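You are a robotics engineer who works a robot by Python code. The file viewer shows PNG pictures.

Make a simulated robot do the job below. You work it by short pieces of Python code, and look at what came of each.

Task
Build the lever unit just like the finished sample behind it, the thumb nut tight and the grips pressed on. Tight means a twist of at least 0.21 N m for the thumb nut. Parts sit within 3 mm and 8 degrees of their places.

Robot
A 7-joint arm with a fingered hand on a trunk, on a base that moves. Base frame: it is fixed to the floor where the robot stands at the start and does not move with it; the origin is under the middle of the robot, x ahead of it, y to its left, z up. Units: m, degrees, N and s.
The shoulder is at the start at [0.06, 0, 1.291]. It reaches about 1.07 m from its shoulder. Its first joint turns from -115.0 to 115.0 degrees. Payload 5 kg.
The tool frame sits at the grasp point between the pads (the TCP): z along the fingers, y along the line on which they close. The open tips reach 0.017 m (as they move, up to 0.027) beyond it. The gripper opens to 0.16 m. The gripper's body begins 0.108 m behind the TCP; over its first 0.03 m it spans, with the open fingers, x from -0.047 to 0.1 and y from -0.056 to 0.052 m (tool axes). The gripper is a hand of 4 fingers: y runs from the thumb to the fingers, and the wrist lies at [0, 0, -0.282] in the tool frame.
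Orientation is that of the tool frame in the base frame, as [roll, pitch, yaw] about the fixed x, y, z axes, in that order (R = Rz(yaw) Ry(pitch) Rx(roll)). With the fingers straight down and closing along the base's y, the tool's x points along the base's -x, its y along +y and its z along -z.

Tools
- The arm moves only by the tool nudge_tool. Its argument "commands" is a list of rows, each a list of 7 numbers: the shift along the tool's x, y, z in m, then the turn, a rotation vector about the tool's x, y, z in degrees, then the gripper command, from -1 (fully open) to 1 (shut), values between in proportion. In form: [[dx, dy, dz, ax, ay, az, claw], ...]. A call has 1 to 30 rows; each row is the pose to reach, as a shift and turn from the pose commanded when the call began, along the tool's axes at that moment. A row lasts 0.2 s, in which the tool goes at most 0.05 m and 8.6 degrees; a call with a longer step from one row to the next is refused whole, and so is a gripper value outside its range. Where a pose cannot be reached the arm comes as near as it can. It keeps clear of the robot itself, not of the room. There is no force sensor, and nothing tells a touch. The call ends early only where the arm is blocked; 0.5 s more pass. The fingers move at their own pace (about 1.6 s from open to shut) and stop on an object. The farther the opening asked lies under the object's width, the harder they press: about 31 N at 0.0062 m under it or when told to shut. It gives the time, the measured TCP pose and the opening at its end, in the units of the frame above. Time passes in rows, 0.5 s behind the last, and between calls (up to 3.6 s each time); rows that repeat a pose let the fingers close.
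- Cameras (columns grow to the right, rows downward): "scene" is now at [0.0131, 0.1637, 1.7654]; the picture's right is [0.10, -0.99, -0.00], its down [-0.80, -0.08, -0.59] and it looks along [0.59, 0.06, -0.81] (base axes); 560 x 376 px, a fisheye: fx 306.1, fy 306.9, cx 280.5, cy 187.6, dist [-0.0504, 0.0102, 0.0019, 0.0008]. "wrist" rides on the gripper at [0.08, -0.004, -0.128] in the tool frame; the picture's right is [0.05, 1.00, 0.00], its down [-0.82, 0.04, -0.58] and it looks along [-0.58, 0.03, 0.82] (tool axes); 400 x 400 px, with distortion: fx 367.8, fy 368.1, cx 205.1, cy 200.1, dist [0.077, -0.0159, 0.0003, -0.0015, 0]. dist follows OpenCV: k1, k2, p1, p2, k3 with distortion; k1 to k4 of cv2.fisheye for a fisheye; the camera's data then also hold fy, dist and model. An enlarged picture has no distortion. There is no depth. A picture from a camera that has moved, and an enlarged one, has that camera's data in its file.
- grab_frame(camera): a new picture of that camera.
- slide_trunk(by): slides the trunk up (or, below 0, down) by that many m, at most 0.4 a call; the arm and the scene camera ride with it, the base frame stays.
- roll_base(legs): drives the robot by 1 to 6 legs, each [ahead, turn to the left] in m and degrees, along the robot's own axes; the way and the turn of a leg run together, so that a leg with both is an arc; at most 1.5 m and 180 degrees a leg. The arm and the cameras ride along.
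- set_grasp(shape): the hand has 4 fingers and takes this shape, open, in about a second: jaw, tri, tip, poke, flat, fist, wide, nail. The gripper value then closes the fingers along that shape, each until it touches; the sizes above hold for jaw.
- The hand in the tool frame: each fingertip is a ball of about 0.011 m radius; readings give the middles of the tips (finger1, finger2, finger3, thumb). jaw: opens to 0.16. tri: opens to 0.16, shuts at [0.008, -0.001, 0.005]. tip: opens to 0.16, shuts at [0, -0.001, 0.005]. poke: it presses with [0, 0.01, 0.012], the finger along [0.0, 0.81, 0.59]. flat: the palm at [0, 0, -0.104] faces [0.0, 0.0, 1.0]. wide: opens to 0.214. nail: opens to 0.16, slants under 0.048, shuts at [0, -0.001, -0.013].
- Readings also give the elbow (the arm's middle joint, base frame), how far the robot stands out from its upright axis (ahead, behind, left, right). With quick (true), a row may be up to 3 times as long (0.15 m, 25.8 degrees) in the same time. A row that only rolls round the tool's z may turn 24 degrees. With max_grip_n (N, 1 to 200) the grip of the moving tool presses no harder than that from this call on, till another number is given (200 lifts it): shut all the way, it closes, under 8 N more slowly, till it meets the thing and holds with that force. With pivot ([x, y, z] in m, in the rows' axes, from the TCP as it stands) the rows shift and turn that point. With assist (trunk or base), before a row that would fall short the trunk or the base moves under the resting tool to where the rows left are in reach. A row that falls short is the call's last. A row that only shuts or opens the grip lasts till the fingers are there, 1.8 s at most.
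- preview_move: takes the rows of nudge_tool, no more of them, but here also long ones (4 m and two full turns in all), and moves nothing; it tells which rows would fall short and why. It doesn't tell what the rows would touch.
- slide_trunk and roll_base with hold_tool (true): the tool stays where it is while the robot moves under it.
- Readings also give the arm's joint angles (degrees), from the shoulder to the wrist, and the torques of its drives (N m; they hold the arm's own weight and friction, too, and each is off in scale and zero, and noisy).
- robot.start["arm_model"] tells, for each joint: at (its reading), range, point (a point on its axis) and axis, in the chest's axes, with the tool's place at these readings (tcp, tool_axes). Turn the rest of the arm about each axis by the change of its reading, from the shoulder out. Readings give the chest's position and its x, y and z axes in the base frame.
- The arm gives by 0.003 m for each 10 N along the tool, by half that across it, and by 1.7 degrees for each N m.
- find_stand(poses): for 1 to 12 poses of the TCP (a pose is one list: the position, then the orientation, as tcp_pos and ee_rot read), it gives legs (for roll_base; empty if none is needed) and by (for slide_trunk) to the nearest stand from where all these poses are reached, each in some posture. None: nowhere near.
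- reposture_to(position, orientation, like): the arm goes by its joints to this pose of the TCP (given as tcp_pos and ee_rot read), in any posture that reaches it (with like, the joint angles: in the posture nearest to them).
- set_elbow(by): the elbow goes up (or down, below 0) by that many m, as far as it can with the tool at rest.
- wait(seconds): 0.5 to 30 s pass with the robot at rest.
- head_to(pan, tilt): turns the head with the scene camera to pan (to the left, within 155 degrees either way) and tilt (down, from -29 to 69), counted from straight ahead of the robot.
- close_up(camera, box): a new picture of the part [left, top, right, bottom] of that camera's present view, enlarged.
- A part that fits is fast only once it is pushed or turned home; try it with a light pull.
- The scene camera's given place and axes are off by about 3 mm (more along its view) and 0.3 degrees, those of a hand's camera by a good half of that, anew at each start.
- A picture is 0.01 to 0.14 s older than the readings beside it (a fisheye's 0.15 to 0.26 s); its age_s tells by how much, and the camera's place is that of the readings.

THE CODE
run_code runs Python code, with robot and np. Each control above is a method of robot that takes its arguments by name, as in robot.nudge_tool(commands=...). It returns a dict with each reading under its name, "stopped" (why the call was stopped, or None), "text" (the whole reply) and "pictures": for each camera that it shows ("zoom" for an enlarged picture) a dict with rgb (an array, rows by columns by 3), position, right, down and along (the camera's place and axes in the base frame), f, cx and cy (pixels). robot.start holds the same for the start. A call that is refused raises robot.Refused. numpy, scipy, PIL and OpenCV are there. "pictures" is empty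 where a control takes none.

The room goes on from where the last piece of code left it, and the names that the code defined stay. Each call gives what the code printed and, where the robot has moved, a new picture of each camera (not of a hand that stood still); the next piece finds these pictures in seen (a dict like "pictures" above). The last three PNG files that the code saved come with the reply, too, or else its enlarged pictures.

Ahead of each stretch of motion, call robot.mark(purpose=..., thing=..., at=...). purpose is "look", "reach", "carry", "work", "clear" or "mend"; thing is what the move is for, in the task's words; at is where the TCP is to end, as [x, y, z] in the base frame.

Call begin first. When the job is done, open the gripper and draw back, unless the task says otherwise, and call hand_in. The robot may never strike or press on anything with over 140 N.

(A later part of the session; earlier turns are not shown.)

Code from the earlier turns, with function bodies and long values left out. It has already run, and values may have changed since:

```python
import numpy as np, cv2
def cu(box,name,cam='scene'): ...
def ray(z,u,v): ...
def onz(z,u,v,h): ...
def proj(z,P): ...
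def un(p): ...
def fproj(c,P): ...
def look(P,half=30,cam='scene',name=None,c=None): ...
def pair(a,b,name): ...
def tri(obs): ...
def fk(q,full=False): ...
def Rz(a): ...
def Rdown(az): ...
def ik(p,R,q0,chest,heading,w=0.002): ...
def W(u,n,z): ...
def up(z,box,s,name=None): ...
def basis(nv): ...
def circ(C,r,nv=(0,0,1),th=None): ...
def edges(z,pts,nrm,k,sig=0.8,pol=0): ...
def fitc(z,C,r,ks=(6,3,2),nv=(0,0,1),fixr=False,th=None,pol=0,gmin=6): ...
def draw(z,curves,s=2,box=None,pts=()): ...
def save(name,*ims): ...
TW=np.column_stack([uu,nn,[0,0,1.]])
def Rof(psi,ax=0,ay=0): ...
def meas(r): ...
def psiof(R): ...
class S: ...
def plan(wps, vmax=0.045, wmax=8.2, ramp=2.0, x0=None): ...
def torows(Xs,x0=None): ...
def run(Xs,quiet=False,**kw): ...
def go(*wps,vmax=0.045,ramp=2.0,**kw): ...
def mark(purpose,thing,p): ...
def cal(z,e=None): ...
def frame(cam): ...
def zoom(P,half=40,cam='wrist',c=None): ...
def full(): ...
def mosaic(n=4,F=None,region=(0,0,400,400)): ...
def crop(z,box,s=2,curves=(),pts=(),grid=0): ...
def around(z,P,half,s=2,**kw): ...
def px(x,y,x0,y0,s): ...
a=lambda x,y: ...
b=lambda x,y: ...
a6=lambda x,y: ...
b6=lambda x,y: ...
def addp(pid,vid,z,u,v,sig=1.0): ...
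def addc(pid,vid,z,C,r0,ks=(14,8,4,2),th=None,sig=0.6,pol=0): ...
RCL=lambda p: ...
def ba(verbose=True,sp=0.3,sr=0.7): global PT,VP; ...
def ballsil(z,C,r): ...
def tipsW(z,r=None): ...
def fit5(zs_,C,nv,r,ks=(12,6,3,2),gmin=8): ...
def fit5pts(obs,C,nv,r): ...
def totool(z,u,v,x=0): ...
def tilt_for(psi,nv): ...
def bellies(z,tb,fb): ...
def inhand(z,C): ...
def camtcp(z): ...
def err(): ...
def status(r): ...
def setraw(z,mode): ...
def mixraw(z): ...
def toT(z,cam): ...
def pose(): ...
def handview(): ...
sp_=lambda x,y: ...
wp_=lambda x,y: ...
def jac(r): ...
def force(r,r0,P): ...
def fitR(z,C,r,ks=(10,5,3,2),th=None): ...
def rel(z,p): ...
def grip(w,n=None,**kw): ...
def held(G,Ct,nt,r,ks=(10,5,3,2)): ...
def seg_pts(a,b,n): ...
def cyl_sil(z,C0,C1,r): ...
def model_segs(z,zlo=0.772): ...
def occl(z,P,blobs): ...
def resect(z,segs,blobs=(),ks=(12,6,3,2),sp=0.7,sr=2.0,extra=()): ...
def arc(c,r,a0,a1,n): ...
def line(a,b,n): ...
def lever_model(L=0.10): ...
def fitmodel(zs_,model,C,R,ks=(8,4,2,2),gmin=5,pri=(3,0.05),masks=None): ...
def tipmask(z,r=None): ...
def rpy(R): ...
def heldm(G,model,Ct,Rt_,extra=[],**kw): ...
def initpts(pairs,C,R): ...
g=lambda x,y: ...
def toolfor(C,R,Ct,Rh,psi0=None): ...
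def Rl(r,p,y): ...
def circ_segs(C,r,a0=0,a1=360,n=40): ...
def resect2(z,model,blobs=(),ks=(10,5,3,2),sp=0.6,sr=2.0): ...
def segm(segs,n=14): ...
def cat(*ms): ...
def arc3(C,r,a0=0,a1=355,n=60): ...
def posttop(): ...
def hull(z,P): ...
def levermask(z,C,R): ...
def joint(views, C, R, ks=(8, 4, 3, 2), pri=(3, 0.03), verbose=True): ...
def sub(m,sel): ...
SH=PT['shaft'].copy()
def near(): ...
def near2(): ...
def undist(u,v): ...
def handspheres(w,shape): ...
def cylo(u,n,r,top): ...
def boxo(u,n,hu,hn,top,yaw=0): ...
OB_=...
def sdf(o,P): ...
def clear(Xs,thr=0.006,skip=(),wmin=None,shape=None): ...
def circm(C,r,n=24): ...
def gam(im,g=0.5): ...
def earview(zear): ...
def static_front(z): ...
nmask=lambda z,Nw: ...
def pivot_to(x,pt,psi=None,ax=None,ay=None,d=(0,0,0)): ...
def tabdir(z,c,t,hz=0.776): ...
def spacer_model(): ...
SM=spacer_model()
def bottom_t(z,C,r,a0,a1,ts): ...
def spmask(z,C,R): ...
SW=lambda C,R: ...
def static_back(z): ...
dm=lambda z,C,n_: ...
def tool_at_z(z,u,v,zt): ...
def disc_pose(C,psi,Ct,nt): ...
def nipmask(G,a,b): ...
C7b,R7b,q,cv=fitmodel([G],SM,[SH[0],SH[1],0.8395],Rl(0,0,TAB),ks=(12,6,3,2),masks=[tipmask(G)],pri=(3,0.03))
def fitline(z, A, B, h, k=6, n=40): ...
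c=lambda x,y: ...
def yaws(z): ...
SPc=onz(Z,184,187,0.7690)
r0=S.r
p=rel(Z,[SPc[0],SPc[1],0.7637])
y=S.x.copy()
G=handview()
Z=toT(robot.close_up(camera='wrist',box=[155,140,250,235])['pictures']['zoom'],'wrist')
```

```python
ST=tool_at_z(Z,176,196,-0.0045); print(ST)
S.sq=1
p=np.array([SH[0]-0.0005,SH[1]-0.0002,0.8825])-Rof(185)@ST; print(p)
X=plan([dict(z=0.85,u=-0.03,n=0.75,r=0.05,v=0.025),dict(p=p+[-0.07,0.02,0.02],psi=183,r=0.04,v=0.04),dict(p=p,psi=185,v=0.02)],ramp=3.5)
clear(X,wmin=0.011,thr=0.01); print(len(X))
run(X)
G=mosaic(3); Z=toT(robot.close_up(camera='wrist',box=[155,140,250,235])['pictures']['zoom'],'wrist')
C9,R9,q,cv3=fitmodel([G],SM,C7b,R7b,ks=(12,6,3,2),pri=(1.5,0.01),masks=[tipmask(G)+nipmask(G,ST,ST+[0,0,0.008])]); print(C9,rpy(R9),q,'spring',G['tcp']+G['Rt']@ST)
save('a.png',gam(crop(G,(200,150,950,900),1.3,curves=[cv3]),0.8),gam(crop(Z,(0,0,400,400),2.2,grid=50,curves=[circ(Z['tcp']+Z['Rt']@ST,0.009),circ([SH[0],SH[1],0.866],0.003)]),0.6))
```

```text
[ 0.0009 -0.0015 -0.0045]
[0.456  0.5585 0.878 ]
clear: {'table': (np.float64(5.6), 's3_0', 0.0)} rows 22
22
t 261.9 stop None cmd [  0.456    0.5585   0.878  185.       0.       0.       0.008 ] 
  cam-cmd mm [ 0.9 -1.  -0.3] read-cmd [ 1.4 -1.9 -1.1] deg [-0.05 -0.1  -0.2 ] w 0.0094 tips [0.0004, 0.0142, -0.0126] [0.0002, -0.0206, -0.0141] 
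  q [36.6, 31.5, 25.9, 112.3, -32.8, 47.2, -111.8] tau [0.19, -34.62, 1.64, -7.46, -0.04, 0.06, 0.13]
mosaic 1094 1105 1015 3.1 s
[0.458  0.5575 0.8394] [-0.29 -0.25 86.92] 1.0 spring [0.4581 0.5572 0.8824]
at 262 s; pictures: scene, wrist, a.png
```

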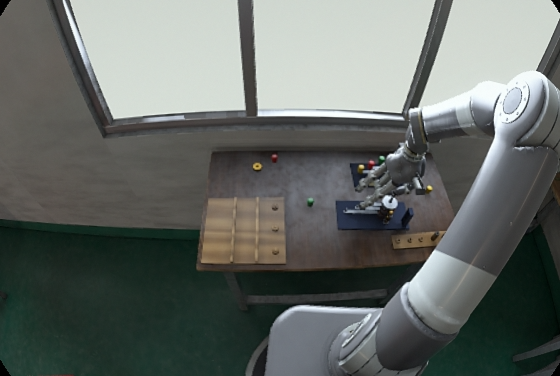

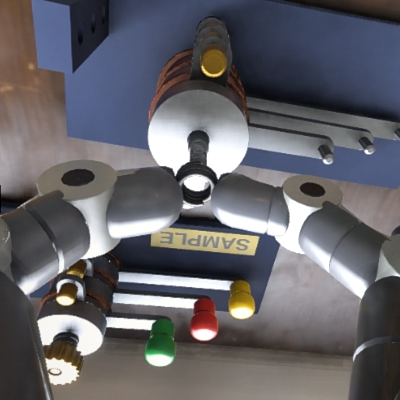

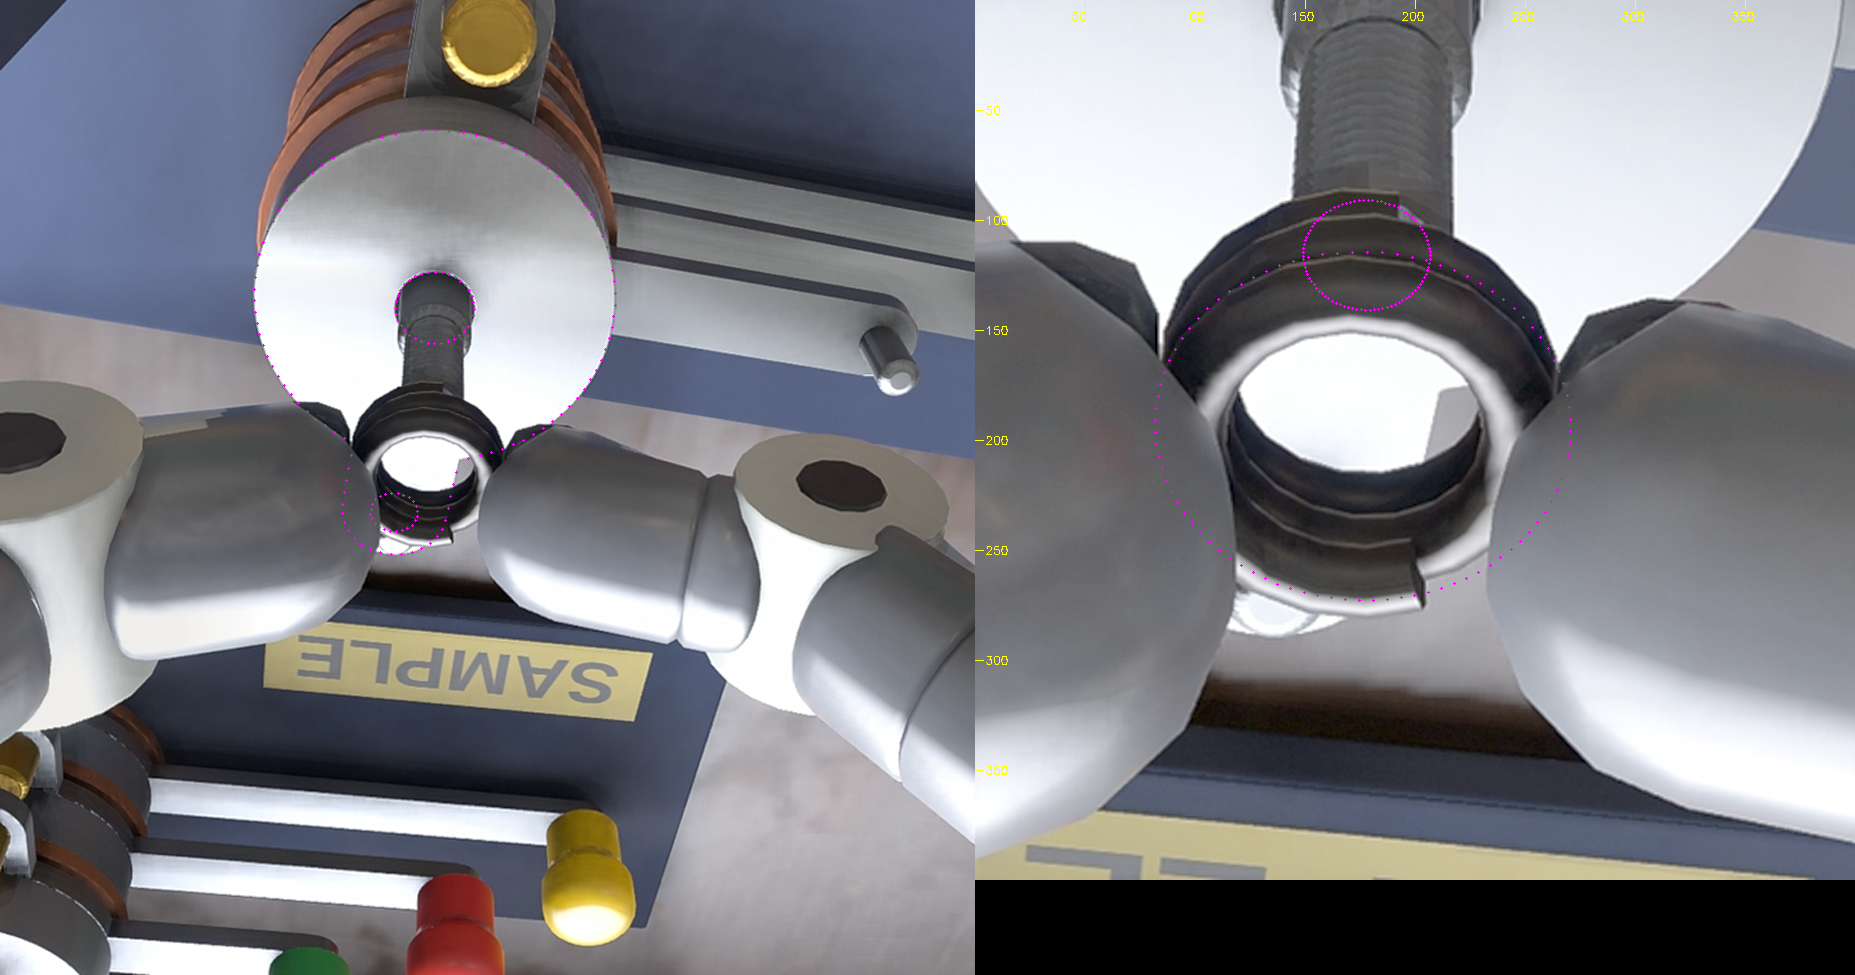

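```python
go(dict(d=(-0.0003,0.0004,-0.005),r=0.002,v=0.005),dict(d=(0,0,-0.0135),v=0.005))
G=handview(); Z=toT(robot.close_up(camera='wrist',box=[155,140,250,235])['pictures']['zoom'],'wrist')
save('a.png',gam(crop(G,(0,0,950,900),1.2),0.8),gam(crop(Z,(0,0,400,400),2.2,grid=50,curves=[circ(Z['tcp']+Z['Rt']@ST,0.009),circ([SH[0],SH[1],0.866],0.003)]),0.6))
```

```text
t 263.4 stop None cmd [  0.4557   0.5589   0.8595 185.       0.       0.       0.008 ] 
  cam-cmd mm [ 0.6 -0.1 -0.1] read-cmd [ 1.3  0.3 -1.9] deg [ 0.03 -0.07 -0.19] w 0.0094 tips [0.0004, 0.0142, -0.0126] [0.0002, -0.0206, -0.0141] 
  q [35.6, 33.6, 24.8, 112.4, -33.6, 44.8, -109.9] tau [-0.39, -33.49, 1.76, -7.09, -0.04, -0.01, 0.13]
mosaic 763 688 1124 1.1 s
at 263 s; pictures: scene, wrist, a.png
```

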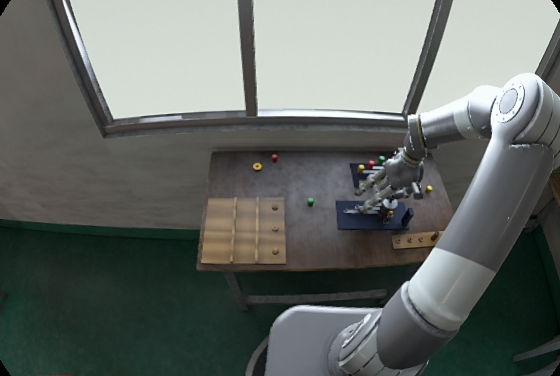

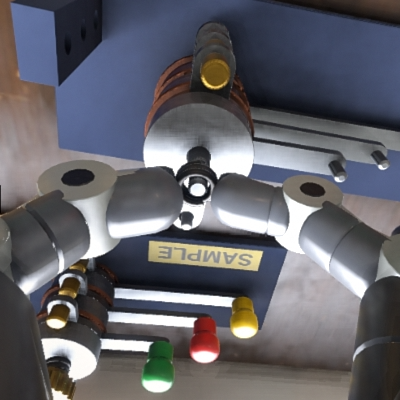

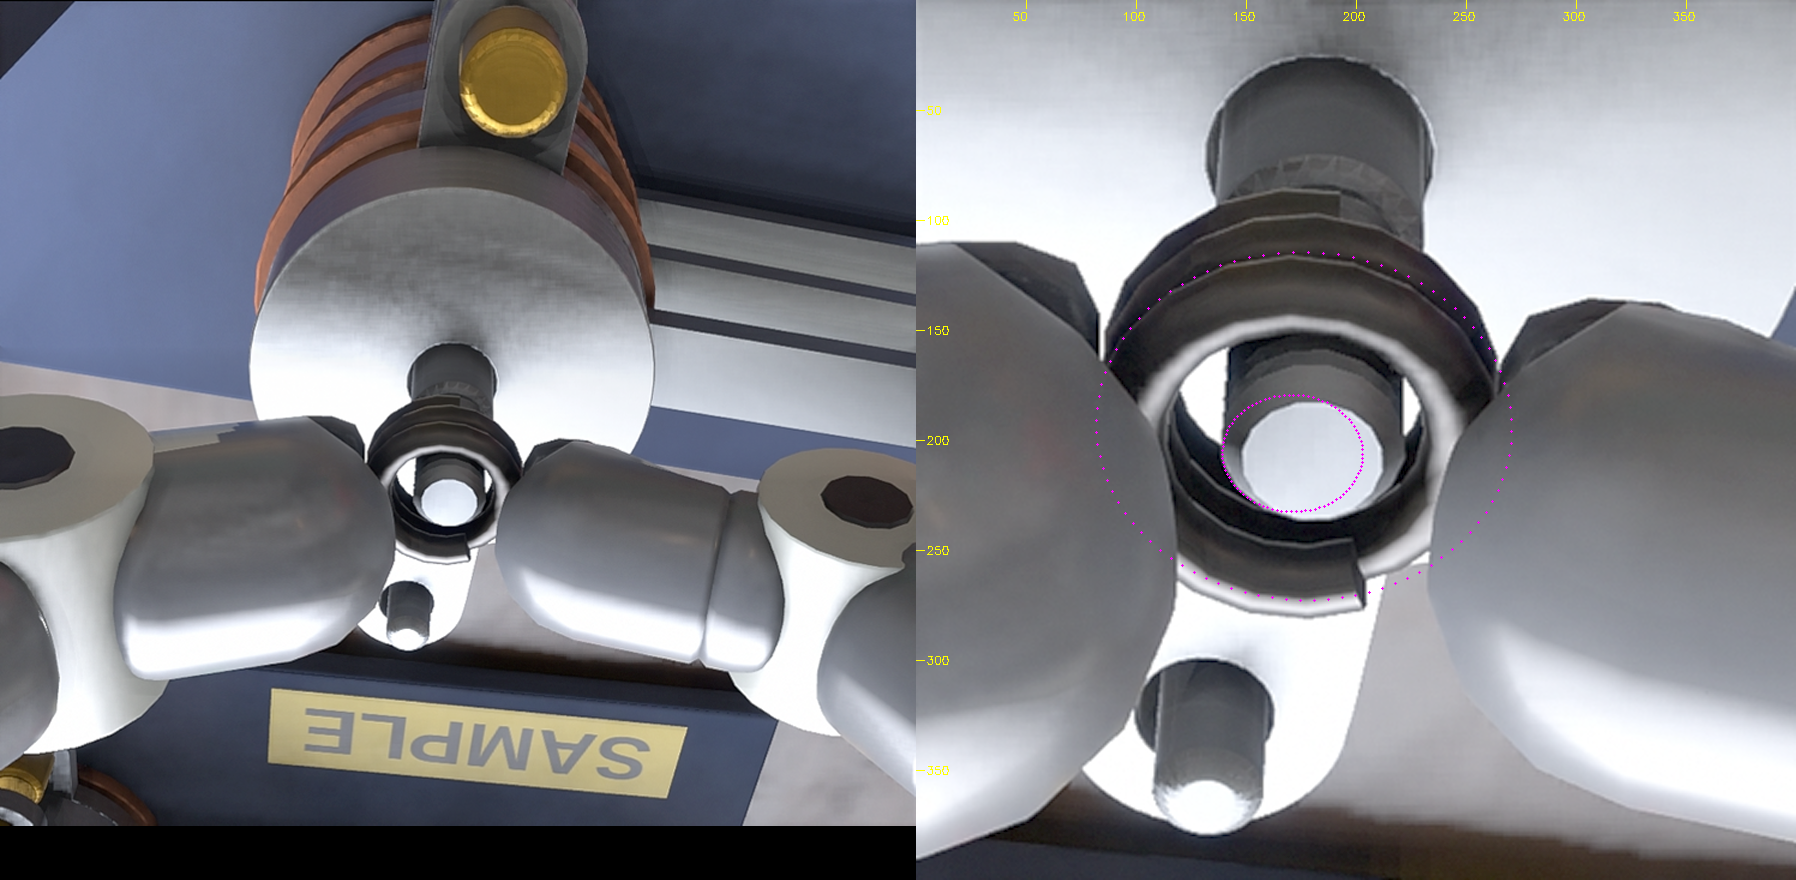

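```python
go(dict(d=(-0.0005,0.0002,-0.003),r=0.002,v=0.004),dict(d=(0,0,-0.012),v=0.005))
Z0=toT(robot.close_up(camera='wrist',box=[155,140,250,235])['pictures']['zoom'],'wrist')
grip(0.026); S.sq=0
G=handview(); Z=toT(robot.close_up(camera='wrist',box=[155,140,250,235])['pictures']['zoom'],'wrist')
save('a.png',gam(crop(Z0,(0,0,400,400),2.2,grid=50),0.6),gam(crop(Z,(0,0,400,400),2.2,grid=50,curves=[circ([SH[0],SH[1],0.8393],0.009),circ([SH[0],SH[1],0.866],0.003)]),0.6))
```

```text
t 265.0 stop None cmd [  0.4552   0.5591   0.8445 185.       0.       0.       0.008 ] 
  cam-cmd mm [ 0.8 -1.3  0.3] read-cmd [ 1.3 -1.7 -1.5] deg [-0.01 -0.15 -0.23] w 0.0094 tips [0.0004, 0.0142, -0.0126] [0.0002, -0.0206, -0.0141] 
  q [34.8, 35.2, 24.0, 112.4, -34.1, 43.0, -108.4] tau [-0.82, -34.15, 1.46, -7.31, -0.02, -0.33, 0.07]
t 266.5 stop None cmd [  0.4552   0.5591   0.8445 185.       0.       0.       0.026 ] 
  cam-cmd mm [ 0.8 -1.2  0.2] read-cmd [ 1.2 -1.5 -1.5] deg [ 0.   -0.13 -0.21] w 0.0256 tips [0.0001, 0.0234, -0.0127] [-0.0001, -0.0264, -0.0138] 
  q [34.8, 35.2, 24.0, 112.4, -34.1, 43.0, -108.5] tau [-0.42, -35.32, 1.46, -6.34, 0.06, 0.04, 0.11]
mosaic 763 688 1124 1.2 s
at 266 s; pictures: scene, wrist, a.png
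```

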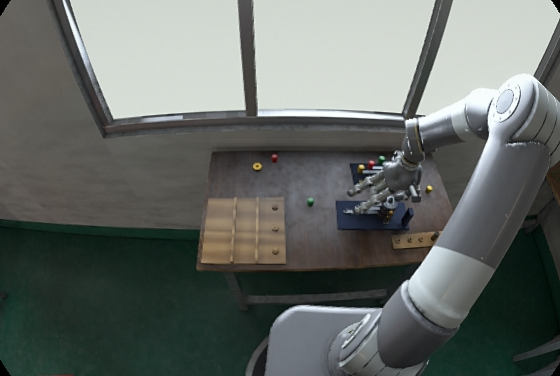

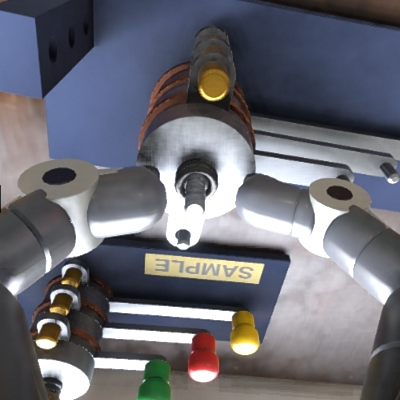

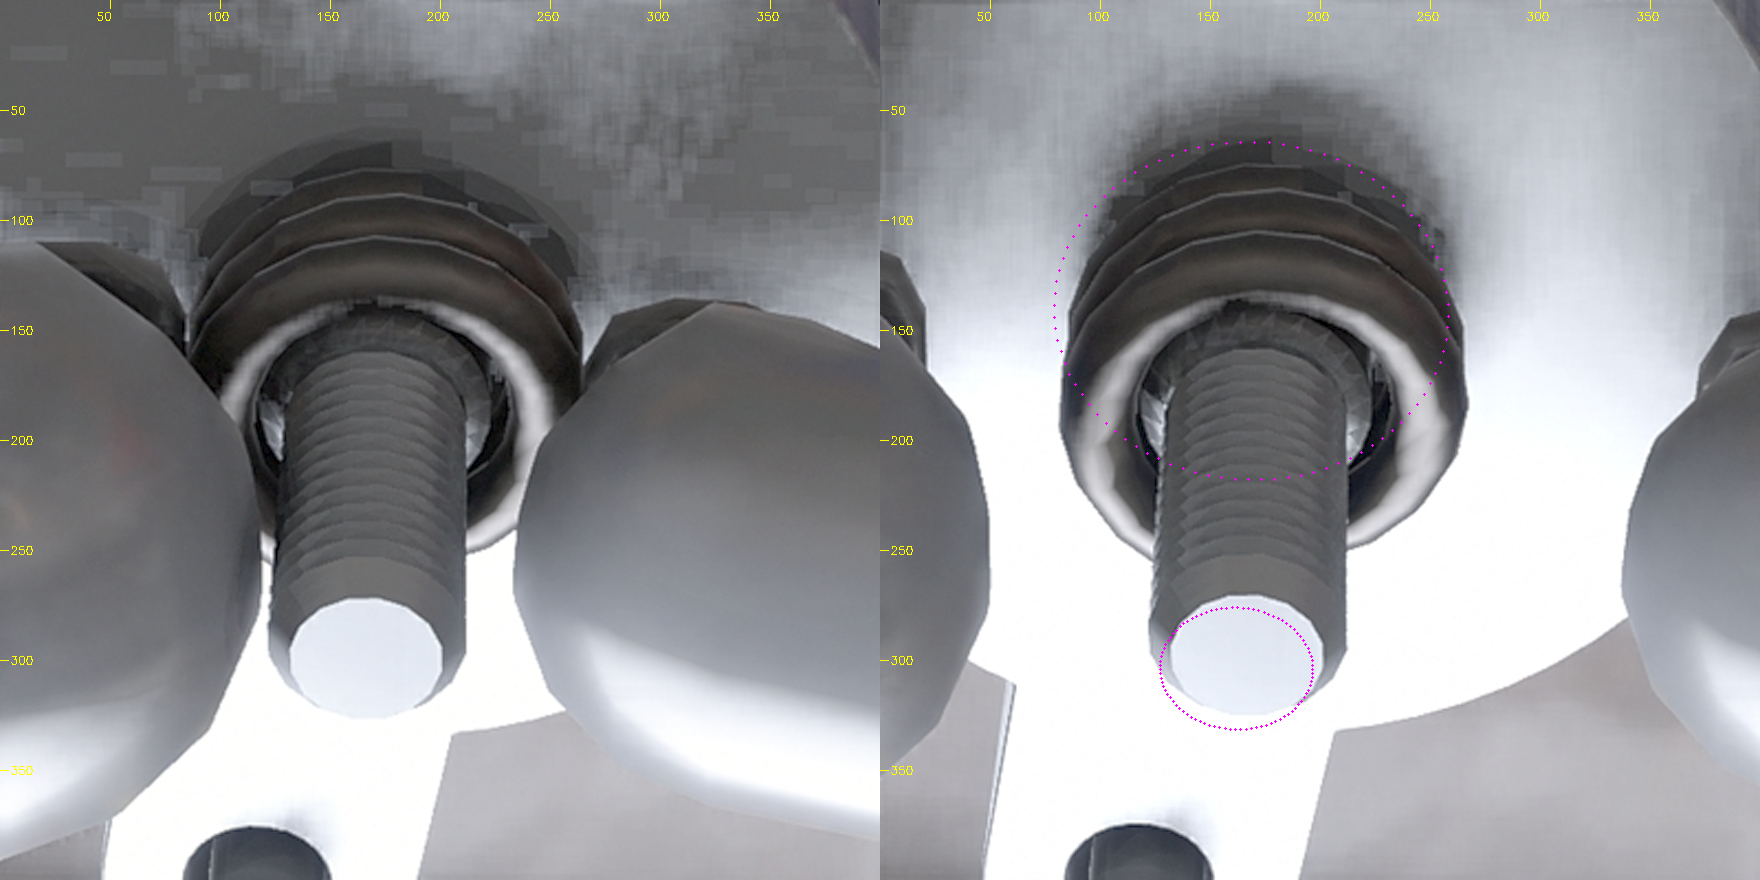

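```python
NU=np.array([0.0395,0.7505,0.778])
mark('clear','spring',(0.38,0.58,0.91))
X=plan([dict(z=0.885,r=0.012,v=0.025),dict(u=0.39,n=0.58,z=0.91)])
clear(X,thr=0.006)
run(X,quiet=True)
mark('reach','thumb nut',NU+[0,0,0.003])
S.r=robot.set_grasp(shape='tip'); S.shape='tip'; S.x[6]=0.16
X=plan([dict(u=0.09,n=0.725,z=0.865,w=0.046,r=0.04),dict(p=NU+[0,0,0.032],psi=186,w=0.044,v=0.02)])
clear(X,thr=0.01); clear(np.r_[NU+[0,0,0.003],186,0,0,0.044],thr=0.01); print(len(X))
run(X,max_grip_n=15)
G=mosaic(3); Z=zoom(NU,45)
Cn,rr,q=fitc(Z,NU,0.0045,ks=(20,10,4,2)); print(Cn,rr,q)
save('a.png',crop(G,(0,0,2000,2000),0.9),crop(Z,(0,0,400,400),2.2,curves=[circ(Cn,rr),circ(Cn,0.0155)],grid=50))
```

```text
clear: {'shaft': (np.float64(3.3), 't0', 0.0)} rows 6
clear: {} rows 14
clear: {'table': (np.float64(1.0), 't0', 0.0), 'red': (np.float64(7.9), 't1', 0.0), 'nut': (np.float64(3.8), 't0', 0.0)} rows 1
14
t 272.4 stop None cmd [  0.0395   0.7505   0.81   186.       0.       0.       0.044 ] 
  cam-cmd mm [ 0.1 -0.3  0. ] read-cmd [ 0.3 -1.7 -0.8] deg [-0.17 -0.16  0.19] w 0.0423 tips [0.0002, 0.0301, 0.0059] [-0.0002, -0.0351, 0.0042] 
  q [-13.5, 61.6, 23.2, 65.8, -42.8, 67.2, -82.0] tau [0.86, -49.98, 2.91, -8.5, 0.13, -0.05, 0.03]
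mosaic 1094 1105 1015 2.9 s
[0.0393 0.7508 0.778 ] 0.004557090253713904 1.0
at 272 s; pictures: scene, wrist, a.png
```

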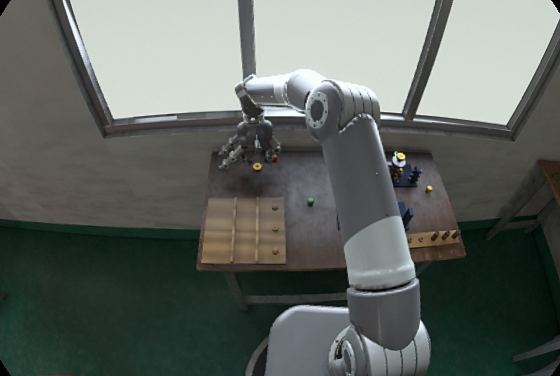

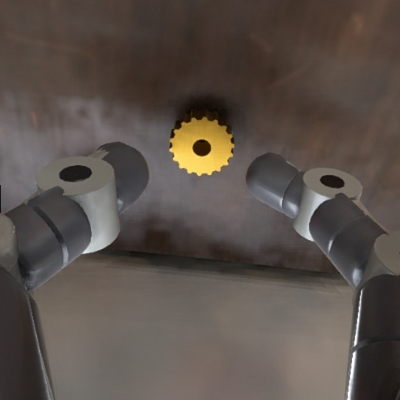

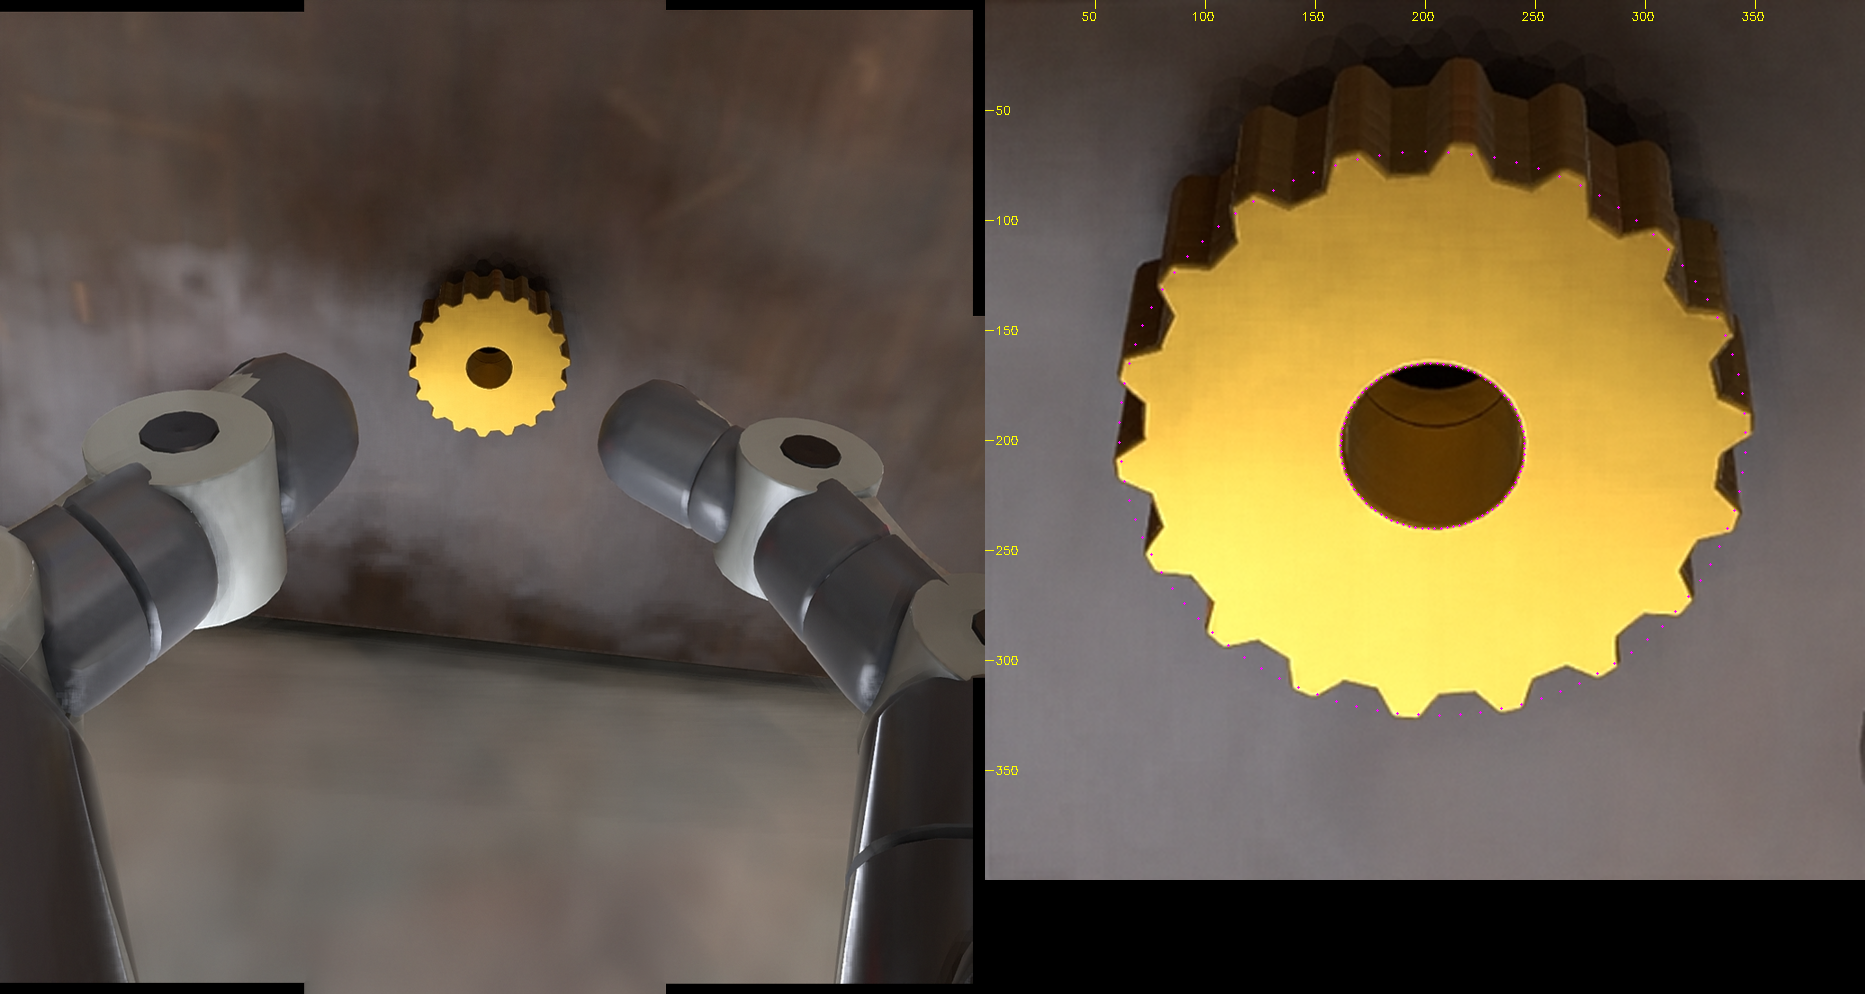

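```python
def nut_model(rt=0.01575,rr_=0.01405,at=2.2,ab=5.9):
    segs=[]
    pol=lambda r,a:np.array([r*np.cos(np.radians(a)),r*np.sin(np.radians(a)),0])
    for k in range(18):
        a=20*k; segs+=[(pol(rr_,a-ab),pol(rt,a-at)),(pol(rt,a-at),pol(rt,a+at)),(pol(rt,a+at),pol(rr_,a+ab)),(pol(rr_,a+ab),pol(rr_,a+20-ab))]
    P=[];T=[]
    for a,b in segs:
        for t in (0.33,0.67): P.append(a+(b-a)*t); T.append((b-a)/np.linalg.norm(b-a))
    c=arc((0,0),.00455,0,350,48)
    return np.vstack([P,c[0]]),np.vstack([T,c[1]])
NM=nut_model()
d=onz(Z,348,192,0.778)-Cn; y0=np.degrees(np.arctan2(d[1],d[0]))
Cn2,Rn2,q,cv=fitmodel([Z],NM,Cn,Rl(0,0,y0),ks=(5,3,2),pri=(2,0.01)); print(Cn2,rpy(Rn2),q)
im0=crop(Z,(0,0,400,400),2.2,curves=[cv])
p=rel(Z,Cn)+[0,0,0.0037]
go(dict(p=p,v=0.013))
G=handview()
C,R,q,cv=fitmodel([G],NM,Cn2,Rn2,ks=(6,3,2),pri=(2,0.01),masks=[tipmask(G)]); print(C,rpy(R),q,inhand(G,C))
save('a.png',im0,crop(G,(100,150,700,600),1.8,curves=[cv]))
```

```text
[0.0394 0.7499 0.7798] [   0.07   -0.1  -166.37] 0.8763440860215054
t 273.8 stop None cmd [  0.0392   0.7509   0.7817 186.       0.       0.       0.044 ] 
  cam-cmd mm [-0.2 -0.9 -0.5] read-cmd [-0.2  0.3 -1.7] deg [-0.14 -0.23  0.08] w 0.0439 tips [0.0008, 0.0333, 0.0057] [-0.0002, -0.0351, 0.0042] 
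  q [-13.2, 64.7, 24.2, 64.8, -44.5, 65.4, -80.4] tau [0.32, -50.58, 2.77, -7.64, 0.05, -0.06, 0.1]
mosaic 763 688 1124 1.0 s
[0.04   0.7494 0.7787] [   0.03   -0.02 -166.41] 1.0 [ 0.0012 -0.0008  0.0027]
at 274 s; pictures: scene, wrist, a.png
```

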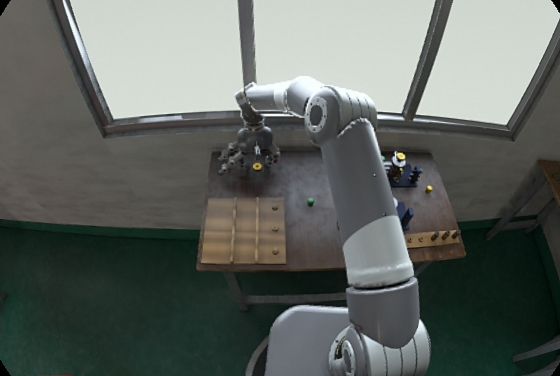

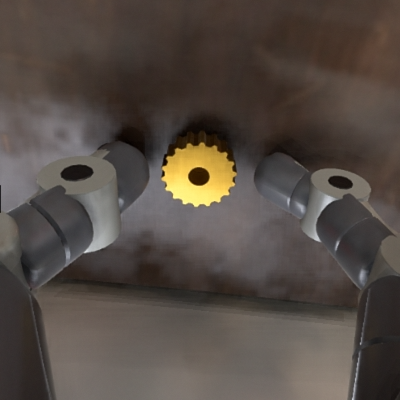

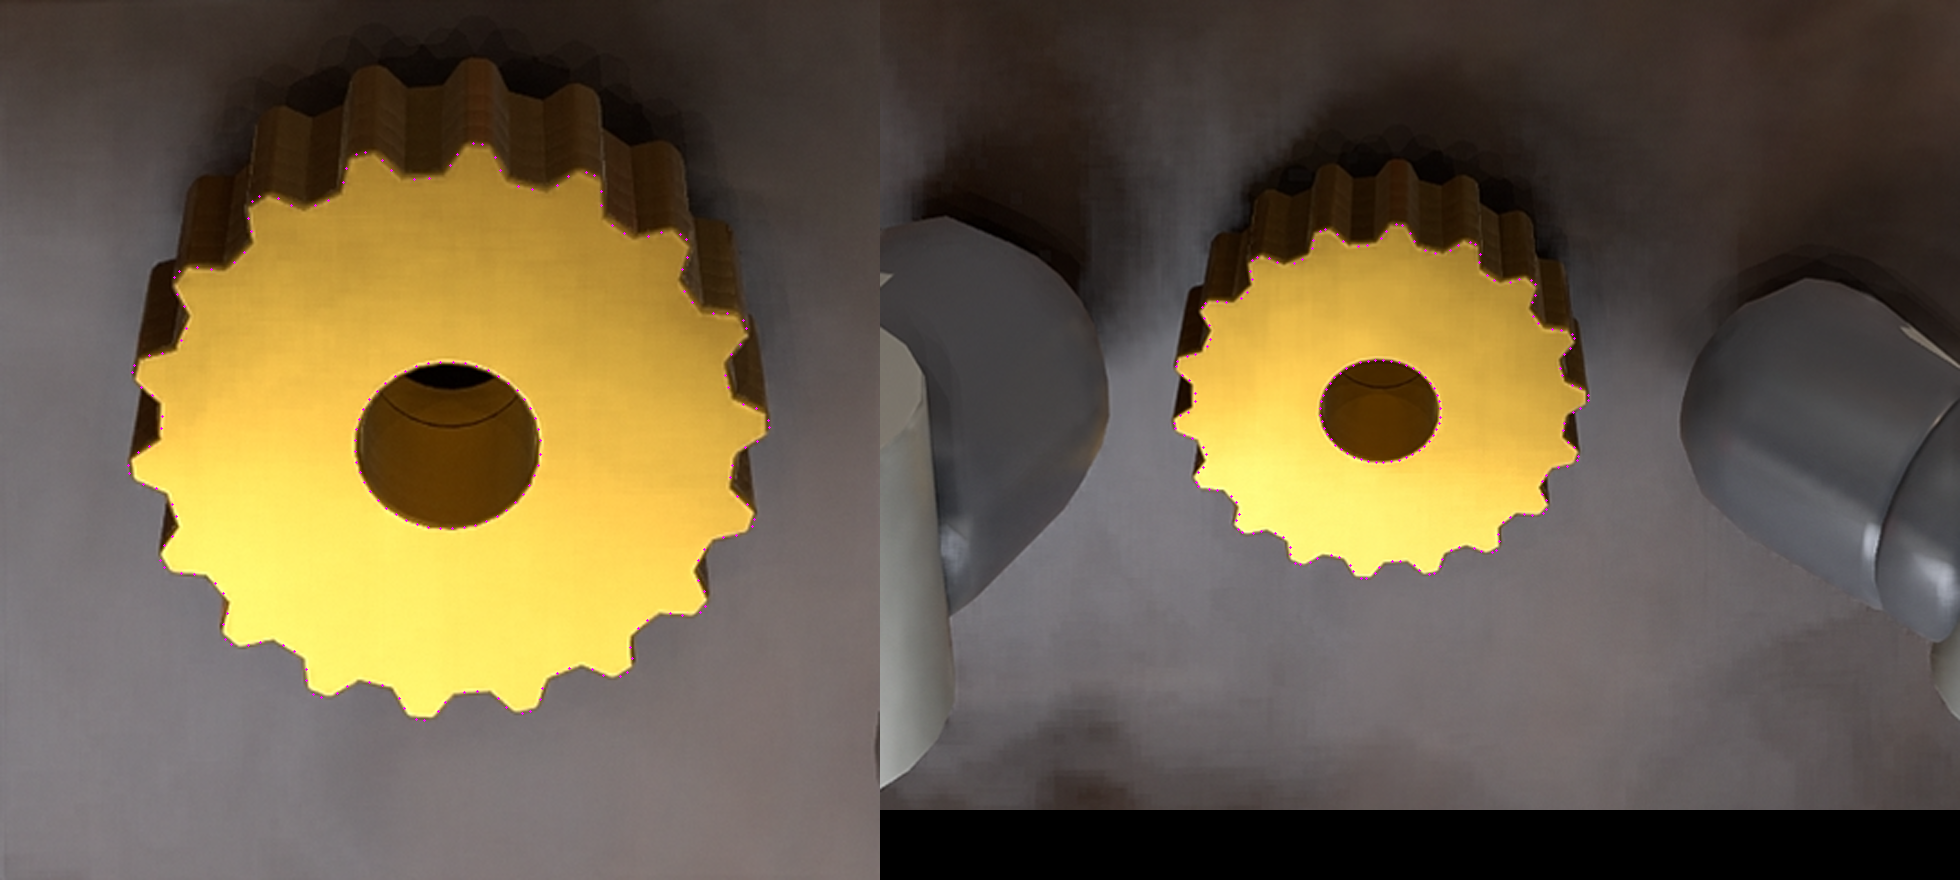

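```python
NM=(NM[0]*1.011,NM[1])
y=S.x.copy(); y[:3]+=Rof(*y[3:6])@[0.0003,-0.0006,0.0003]; z_=y.copy(); z_[6]=0.022
run([y,z_],max_grip_n=15,quiet=True)
print(S.r['width'],S.r['fingertips'])
if 0.023<S.r['width']<0.032:
    mark('carry','thumb nut',(SH[0],SH[1],0.885))
    go(dict(d=(0,0,0.016),v=0.01))
G=handview()
Ct,Rh,cv=heldm(G,NM,np.array([0,0,0.004]),G['Rt'].T@R,ks=(8,5,3,2),pri=(2,0.03))
save('a.png',crop(G,(100,150,700,600),2,curves=[cv]))
```

```text
0.0291 [[0.0293, 0.1107, -0.0043], [0.0006, 0.0243, 0.0045], [-0.03, 0.1082, -0.0008], [0.0006, -0.025, 0.0041]]
t 276.4 stop None cmd [  0.0398   0.7507   0.7974 186.       0.       0.       0.022 ] 
  cam-cmd mm [ 1.2 -0.2  1.1] read-cmd [ 1.3  0.1 -1.9] deg [-0.15 -0.16  0.15] w 0.0293 tips [0.0006, 0.0243, 0.0045] [0.0006, -0.025, 0.0041] 
  q [-12.9, 63.0, 24.4, 65.5, -44.3, 66.5, -81.0] tau [0.47, -50.32, 2.97, -8.73, 0.03, 0.12, 0.14]
mosaic 763 688 1124 1.1 s
in hand [0.0004 0.0007 0.0034] world [0.0398 0.7501 0.7945] rpy [   0.05    0.87 -166.65] q 0.99
at 276 s; pictures: scene, wrist, a.png
```

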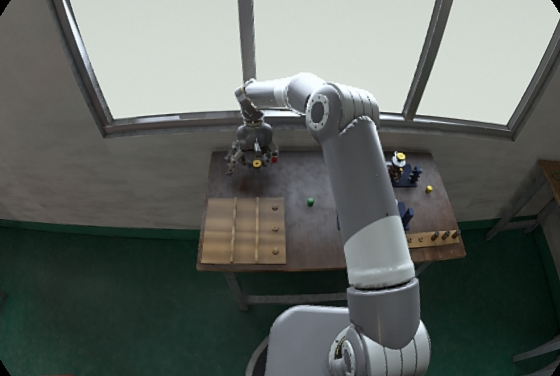

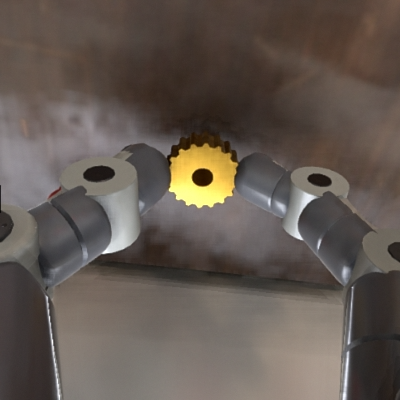

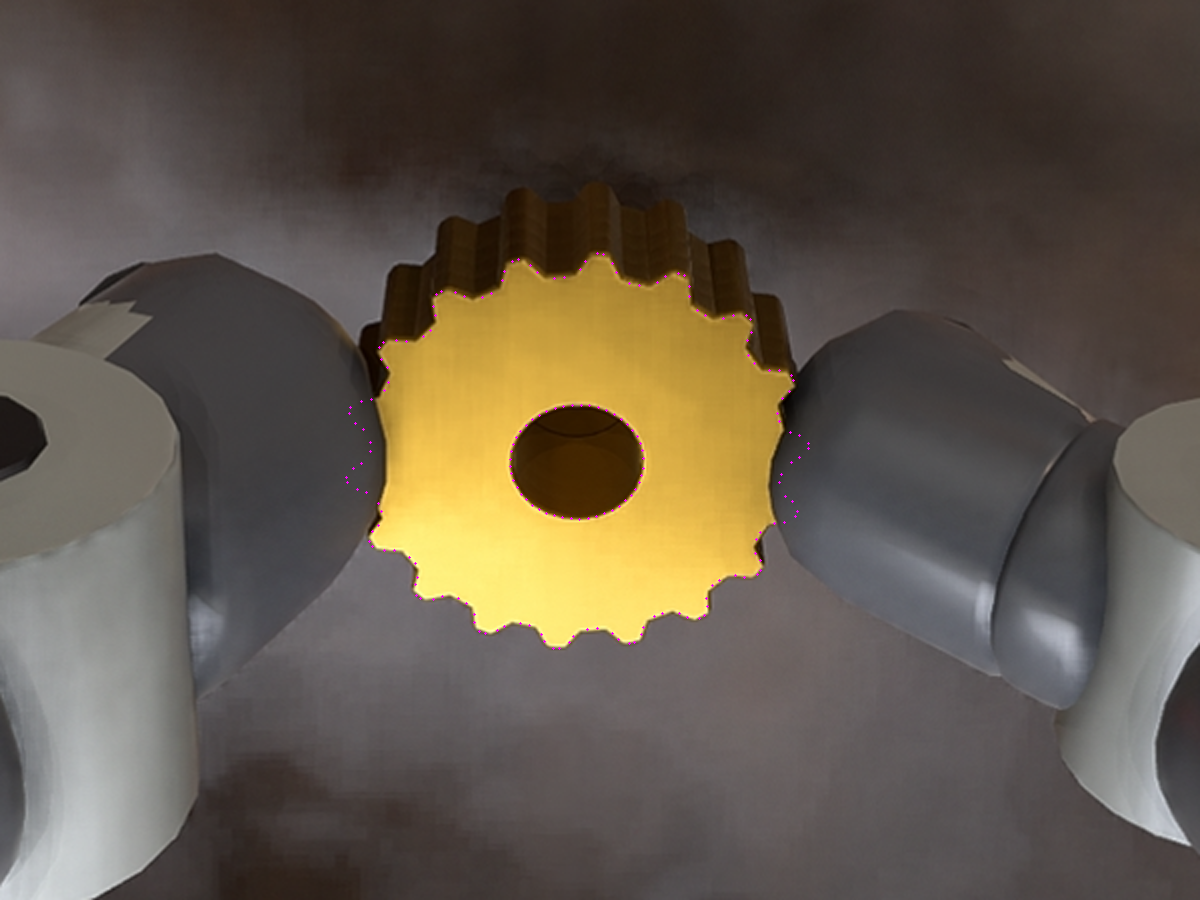

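```python
OB_.pop('nut',None); S.sq=1
nt=Rh[:,2]
T=disc_pose([SH[0]-0.0005,SH[1]-0.0002,0.888],236,Ct,nt*0.6+np.array([0,0,-0.4])); print(T)
X=plan([dict(z=0.86,u=0.06,n=0.74,psi=190,r=0.05,v=0.03),dict(p=T['p']+[-0.07,0.02,0.02],psi=232,ax=T['ax'],ay=T['ay'],r=0.04),dict(**T,v=0.02)],ramp=2.5)
clear(X,wmin=0.03,thr=0.01); print(len(X))
run(X)
G=mosaic(3)
Ct,Rh,cv=heldm(G,NM,Ct,Rh,ks=(6,3,2),pri=(2,0.03))
def nutmask(G,Ct,Rh):
    C=G['tcp']+G['Rt']@Ct; n_=G['Rt']@Rh[:,2]; return [hull(G,np.vstack([circ(C,0.0165,n_),circ(C-n_*0.012,0.0165,n_),circ(C-n_*0.016,0.01,n_)]))]
C9,R9,q,cv3=fitmodel([G],SM,C7b,R7b,ks=(12,6,3,2),pri=(1.5,0.01),masks=[tipmask(G)+nutmask(G,Ct,Rh)]); print(C9,rpy(R9),q)
save('a.png',crop(G,(0,0,2000,2000),1.2,curves=[cv,cv3,circ([SH[0],SH[1],0.866],0.004),circ([SH[0],SH[1],0.848],0.009)],pts=[PT[k] for k in ('p++','p+-','p--','p-+')])); print(S.r['text'])
```

```text
{'p': array([0.4576, 0.5586, 0.8914]), 'psi': 236, 'ax': np.float64(-0.4807563770830848), 'ay': np.float64(0.08506190397322222)}
clear: {} rows 17
17
t 280.4 stop None cmd [  0.4576   0.5586   0.8914 236.      -0.4808   0.0851   0.022 ] 
  cam-cmd mm [ 0.4 -0.8 -0.1] read-cmd [ 1.2 -2.1 -1.6] deg [-0.12  0.08  0.24] w 0.0293 tips [0.0006, 0.0243, 0.0045] [0.0006, -0.025, 0.0041] 
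  q [45.3, 33.2, 36.8, 111.3, -41.4, 52.6, -159.3] tau [0.21, -32.06, 2.09, -6.81, -0.06, 0.01, 0.12]
mosaic 1094 1105 1015 2.6 s
in hand [0.0003 0.0007 0.0035] world [0.4577 0.5574 0.8879] rpy [  -0.57    0.96 -116.8 ] q 0.88
[0.458  0.5576 0.8402] [-0.38 -0.4  86.84] 0.9848484848484849
t: 280.4
tcp_pos: [0.721, -0.0176, 0.8898]
ee_rot: [179.3, -0.2, -85.8]
width: 0.0293
shape: tip
fingertips: [[0.03, 0.0958, 0.0036], [0.0006, 0.0243, 0.0045], [-0.03, 0.1031, 0.0012], [0.0006, -0.025, 0.0041]]
joint angles: [45.3, 33.2, 36.8, 111.3, -41.4, 52.6, -159.3]
joint torques: [0.21, -32.06, 2.09, -6.81, -0.06, 0.01, 0.12]
elbow: [0.4769, -0.1914, 1.4306]
joints allow a turn about the tool's z of: [360.0, -20.0]
trunk travel left (down, up): [-0.73, 0.26]
robot x, y, heading: [0.19, -0.1909, 31.6]
stands out: [0.621, 0.302, 0.345, 0.345]
chest position: [0.1912, -0.1905, 1.1223]
chest axes: [[0.8509, 0.5254, -0.0001], [-0.5254, 0.8509, 0.0], [0.0001, 0.0001, 1.0]]
head pan, tilt: [5.7, 53.7]
at 280 s; pictures: scene, wrist, a.png
```

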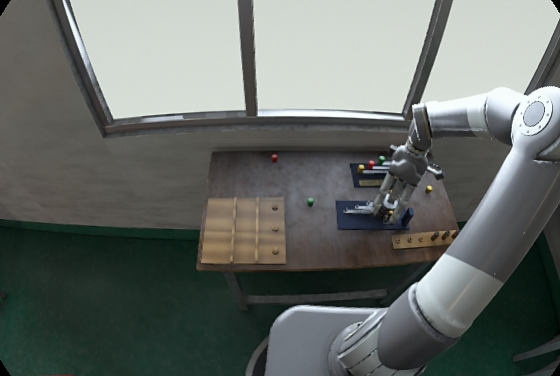

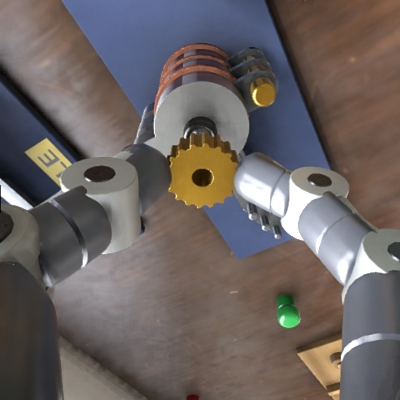

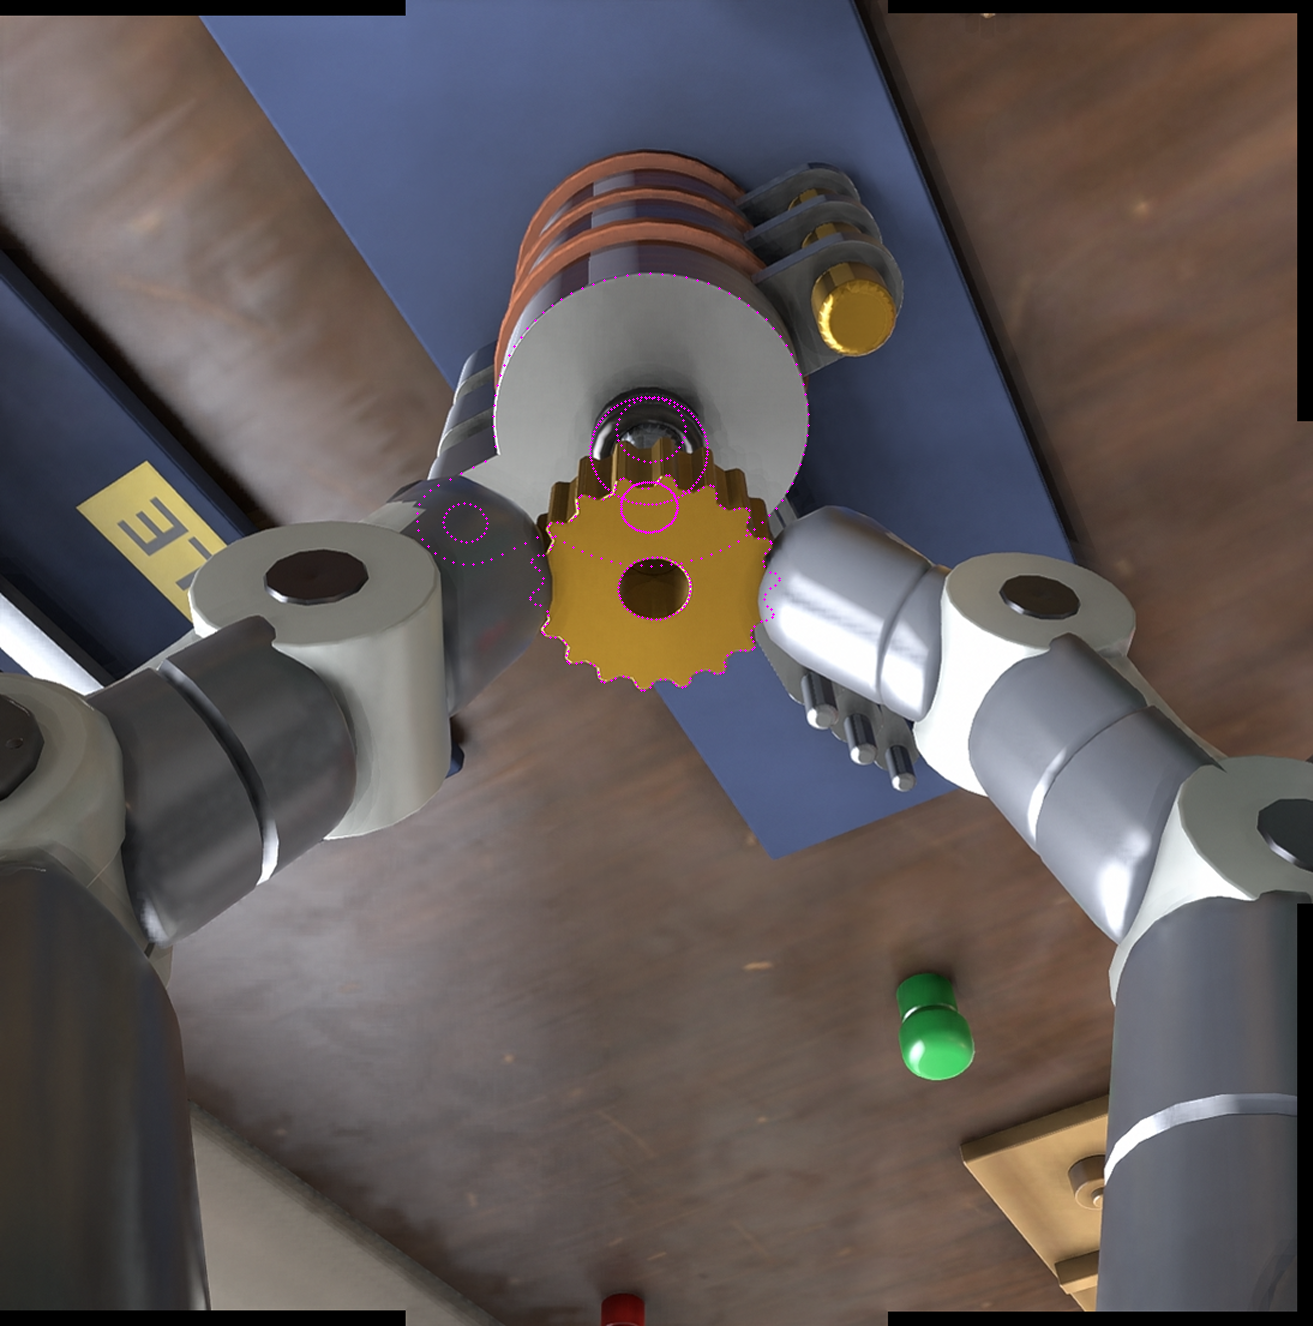

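```python
def nutstate(show=True):
    G=handview()
    C_,R_,cv=heldm(G,NM,Ct,Rh,ks=(8,5,3,2),pri=(2,0.05))
    C9,R9,q,cv3=fitmodel([G],SM,C7b,R7b,ks=(12,6,3,2),pri=(1.5,0.01),masks=[tipmask(G)+nutmask(G,C_,R_)])
    print('spacer',C9,rpy(R9),round(q,2),'nut-spacer mm',((G['tcp']+G['Rt']@C_-C9)*1e3).round(1))
    if show: save('a.png',crop(G,(100,0,700,600),1.8,curves=[cv,cv3]))
    return G,C_,R_
r0=S.r
go(dict(d=(0.0003,0.0001,-0.003),r=0.001,v=0.004),dict(d=(0,0,-0.0065),v=0.003))
G,Ct1,Rh1=nutstate(); print(force(S.r,r0,TW@S.x[:3]))
```

```text
t 281.6 stop None cmd [  0.4579   0.5587   0.8819 236.      -0.4808   0.0851   0.022 ] 
  cam-cmd mm [ 0.3 -1.2 -0.7] read-cmd [-0.3 -1.3 -1.4] deg [-0.14  0.02  0.17] w 0.0293 tips [0.0006, 0.0243, 0.0045] [0.0006, -0.025, 0.0041] 
  q [44.7, 34.3, 36.1, 111.4, -41.9, 51.4, -158.2] tau [0.11, -33.98, 3.02, -6.79, 0.09, 0.24, 0.08]
mosaic 763 688 1124 1.2 s
in hand [0.0005 0.0007 0.0033] world [0.4581 0.5571 0.8783] rpy [  -0.31    1.06 -116.82] q 0.87
spacer [0.4584 0.557  0.8405] [-0.29 -0.67 87.15] 0.94 nut-spacer mm [-0.3  0.1 37.8]
(array([ 0.7, -1.5, -1.1]), array([ 0.7, -1.5,  0.7,  0.6,  1.3,  0.4, -1.1]))
at 282 s; pictures: scene, wrist, a.png
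```

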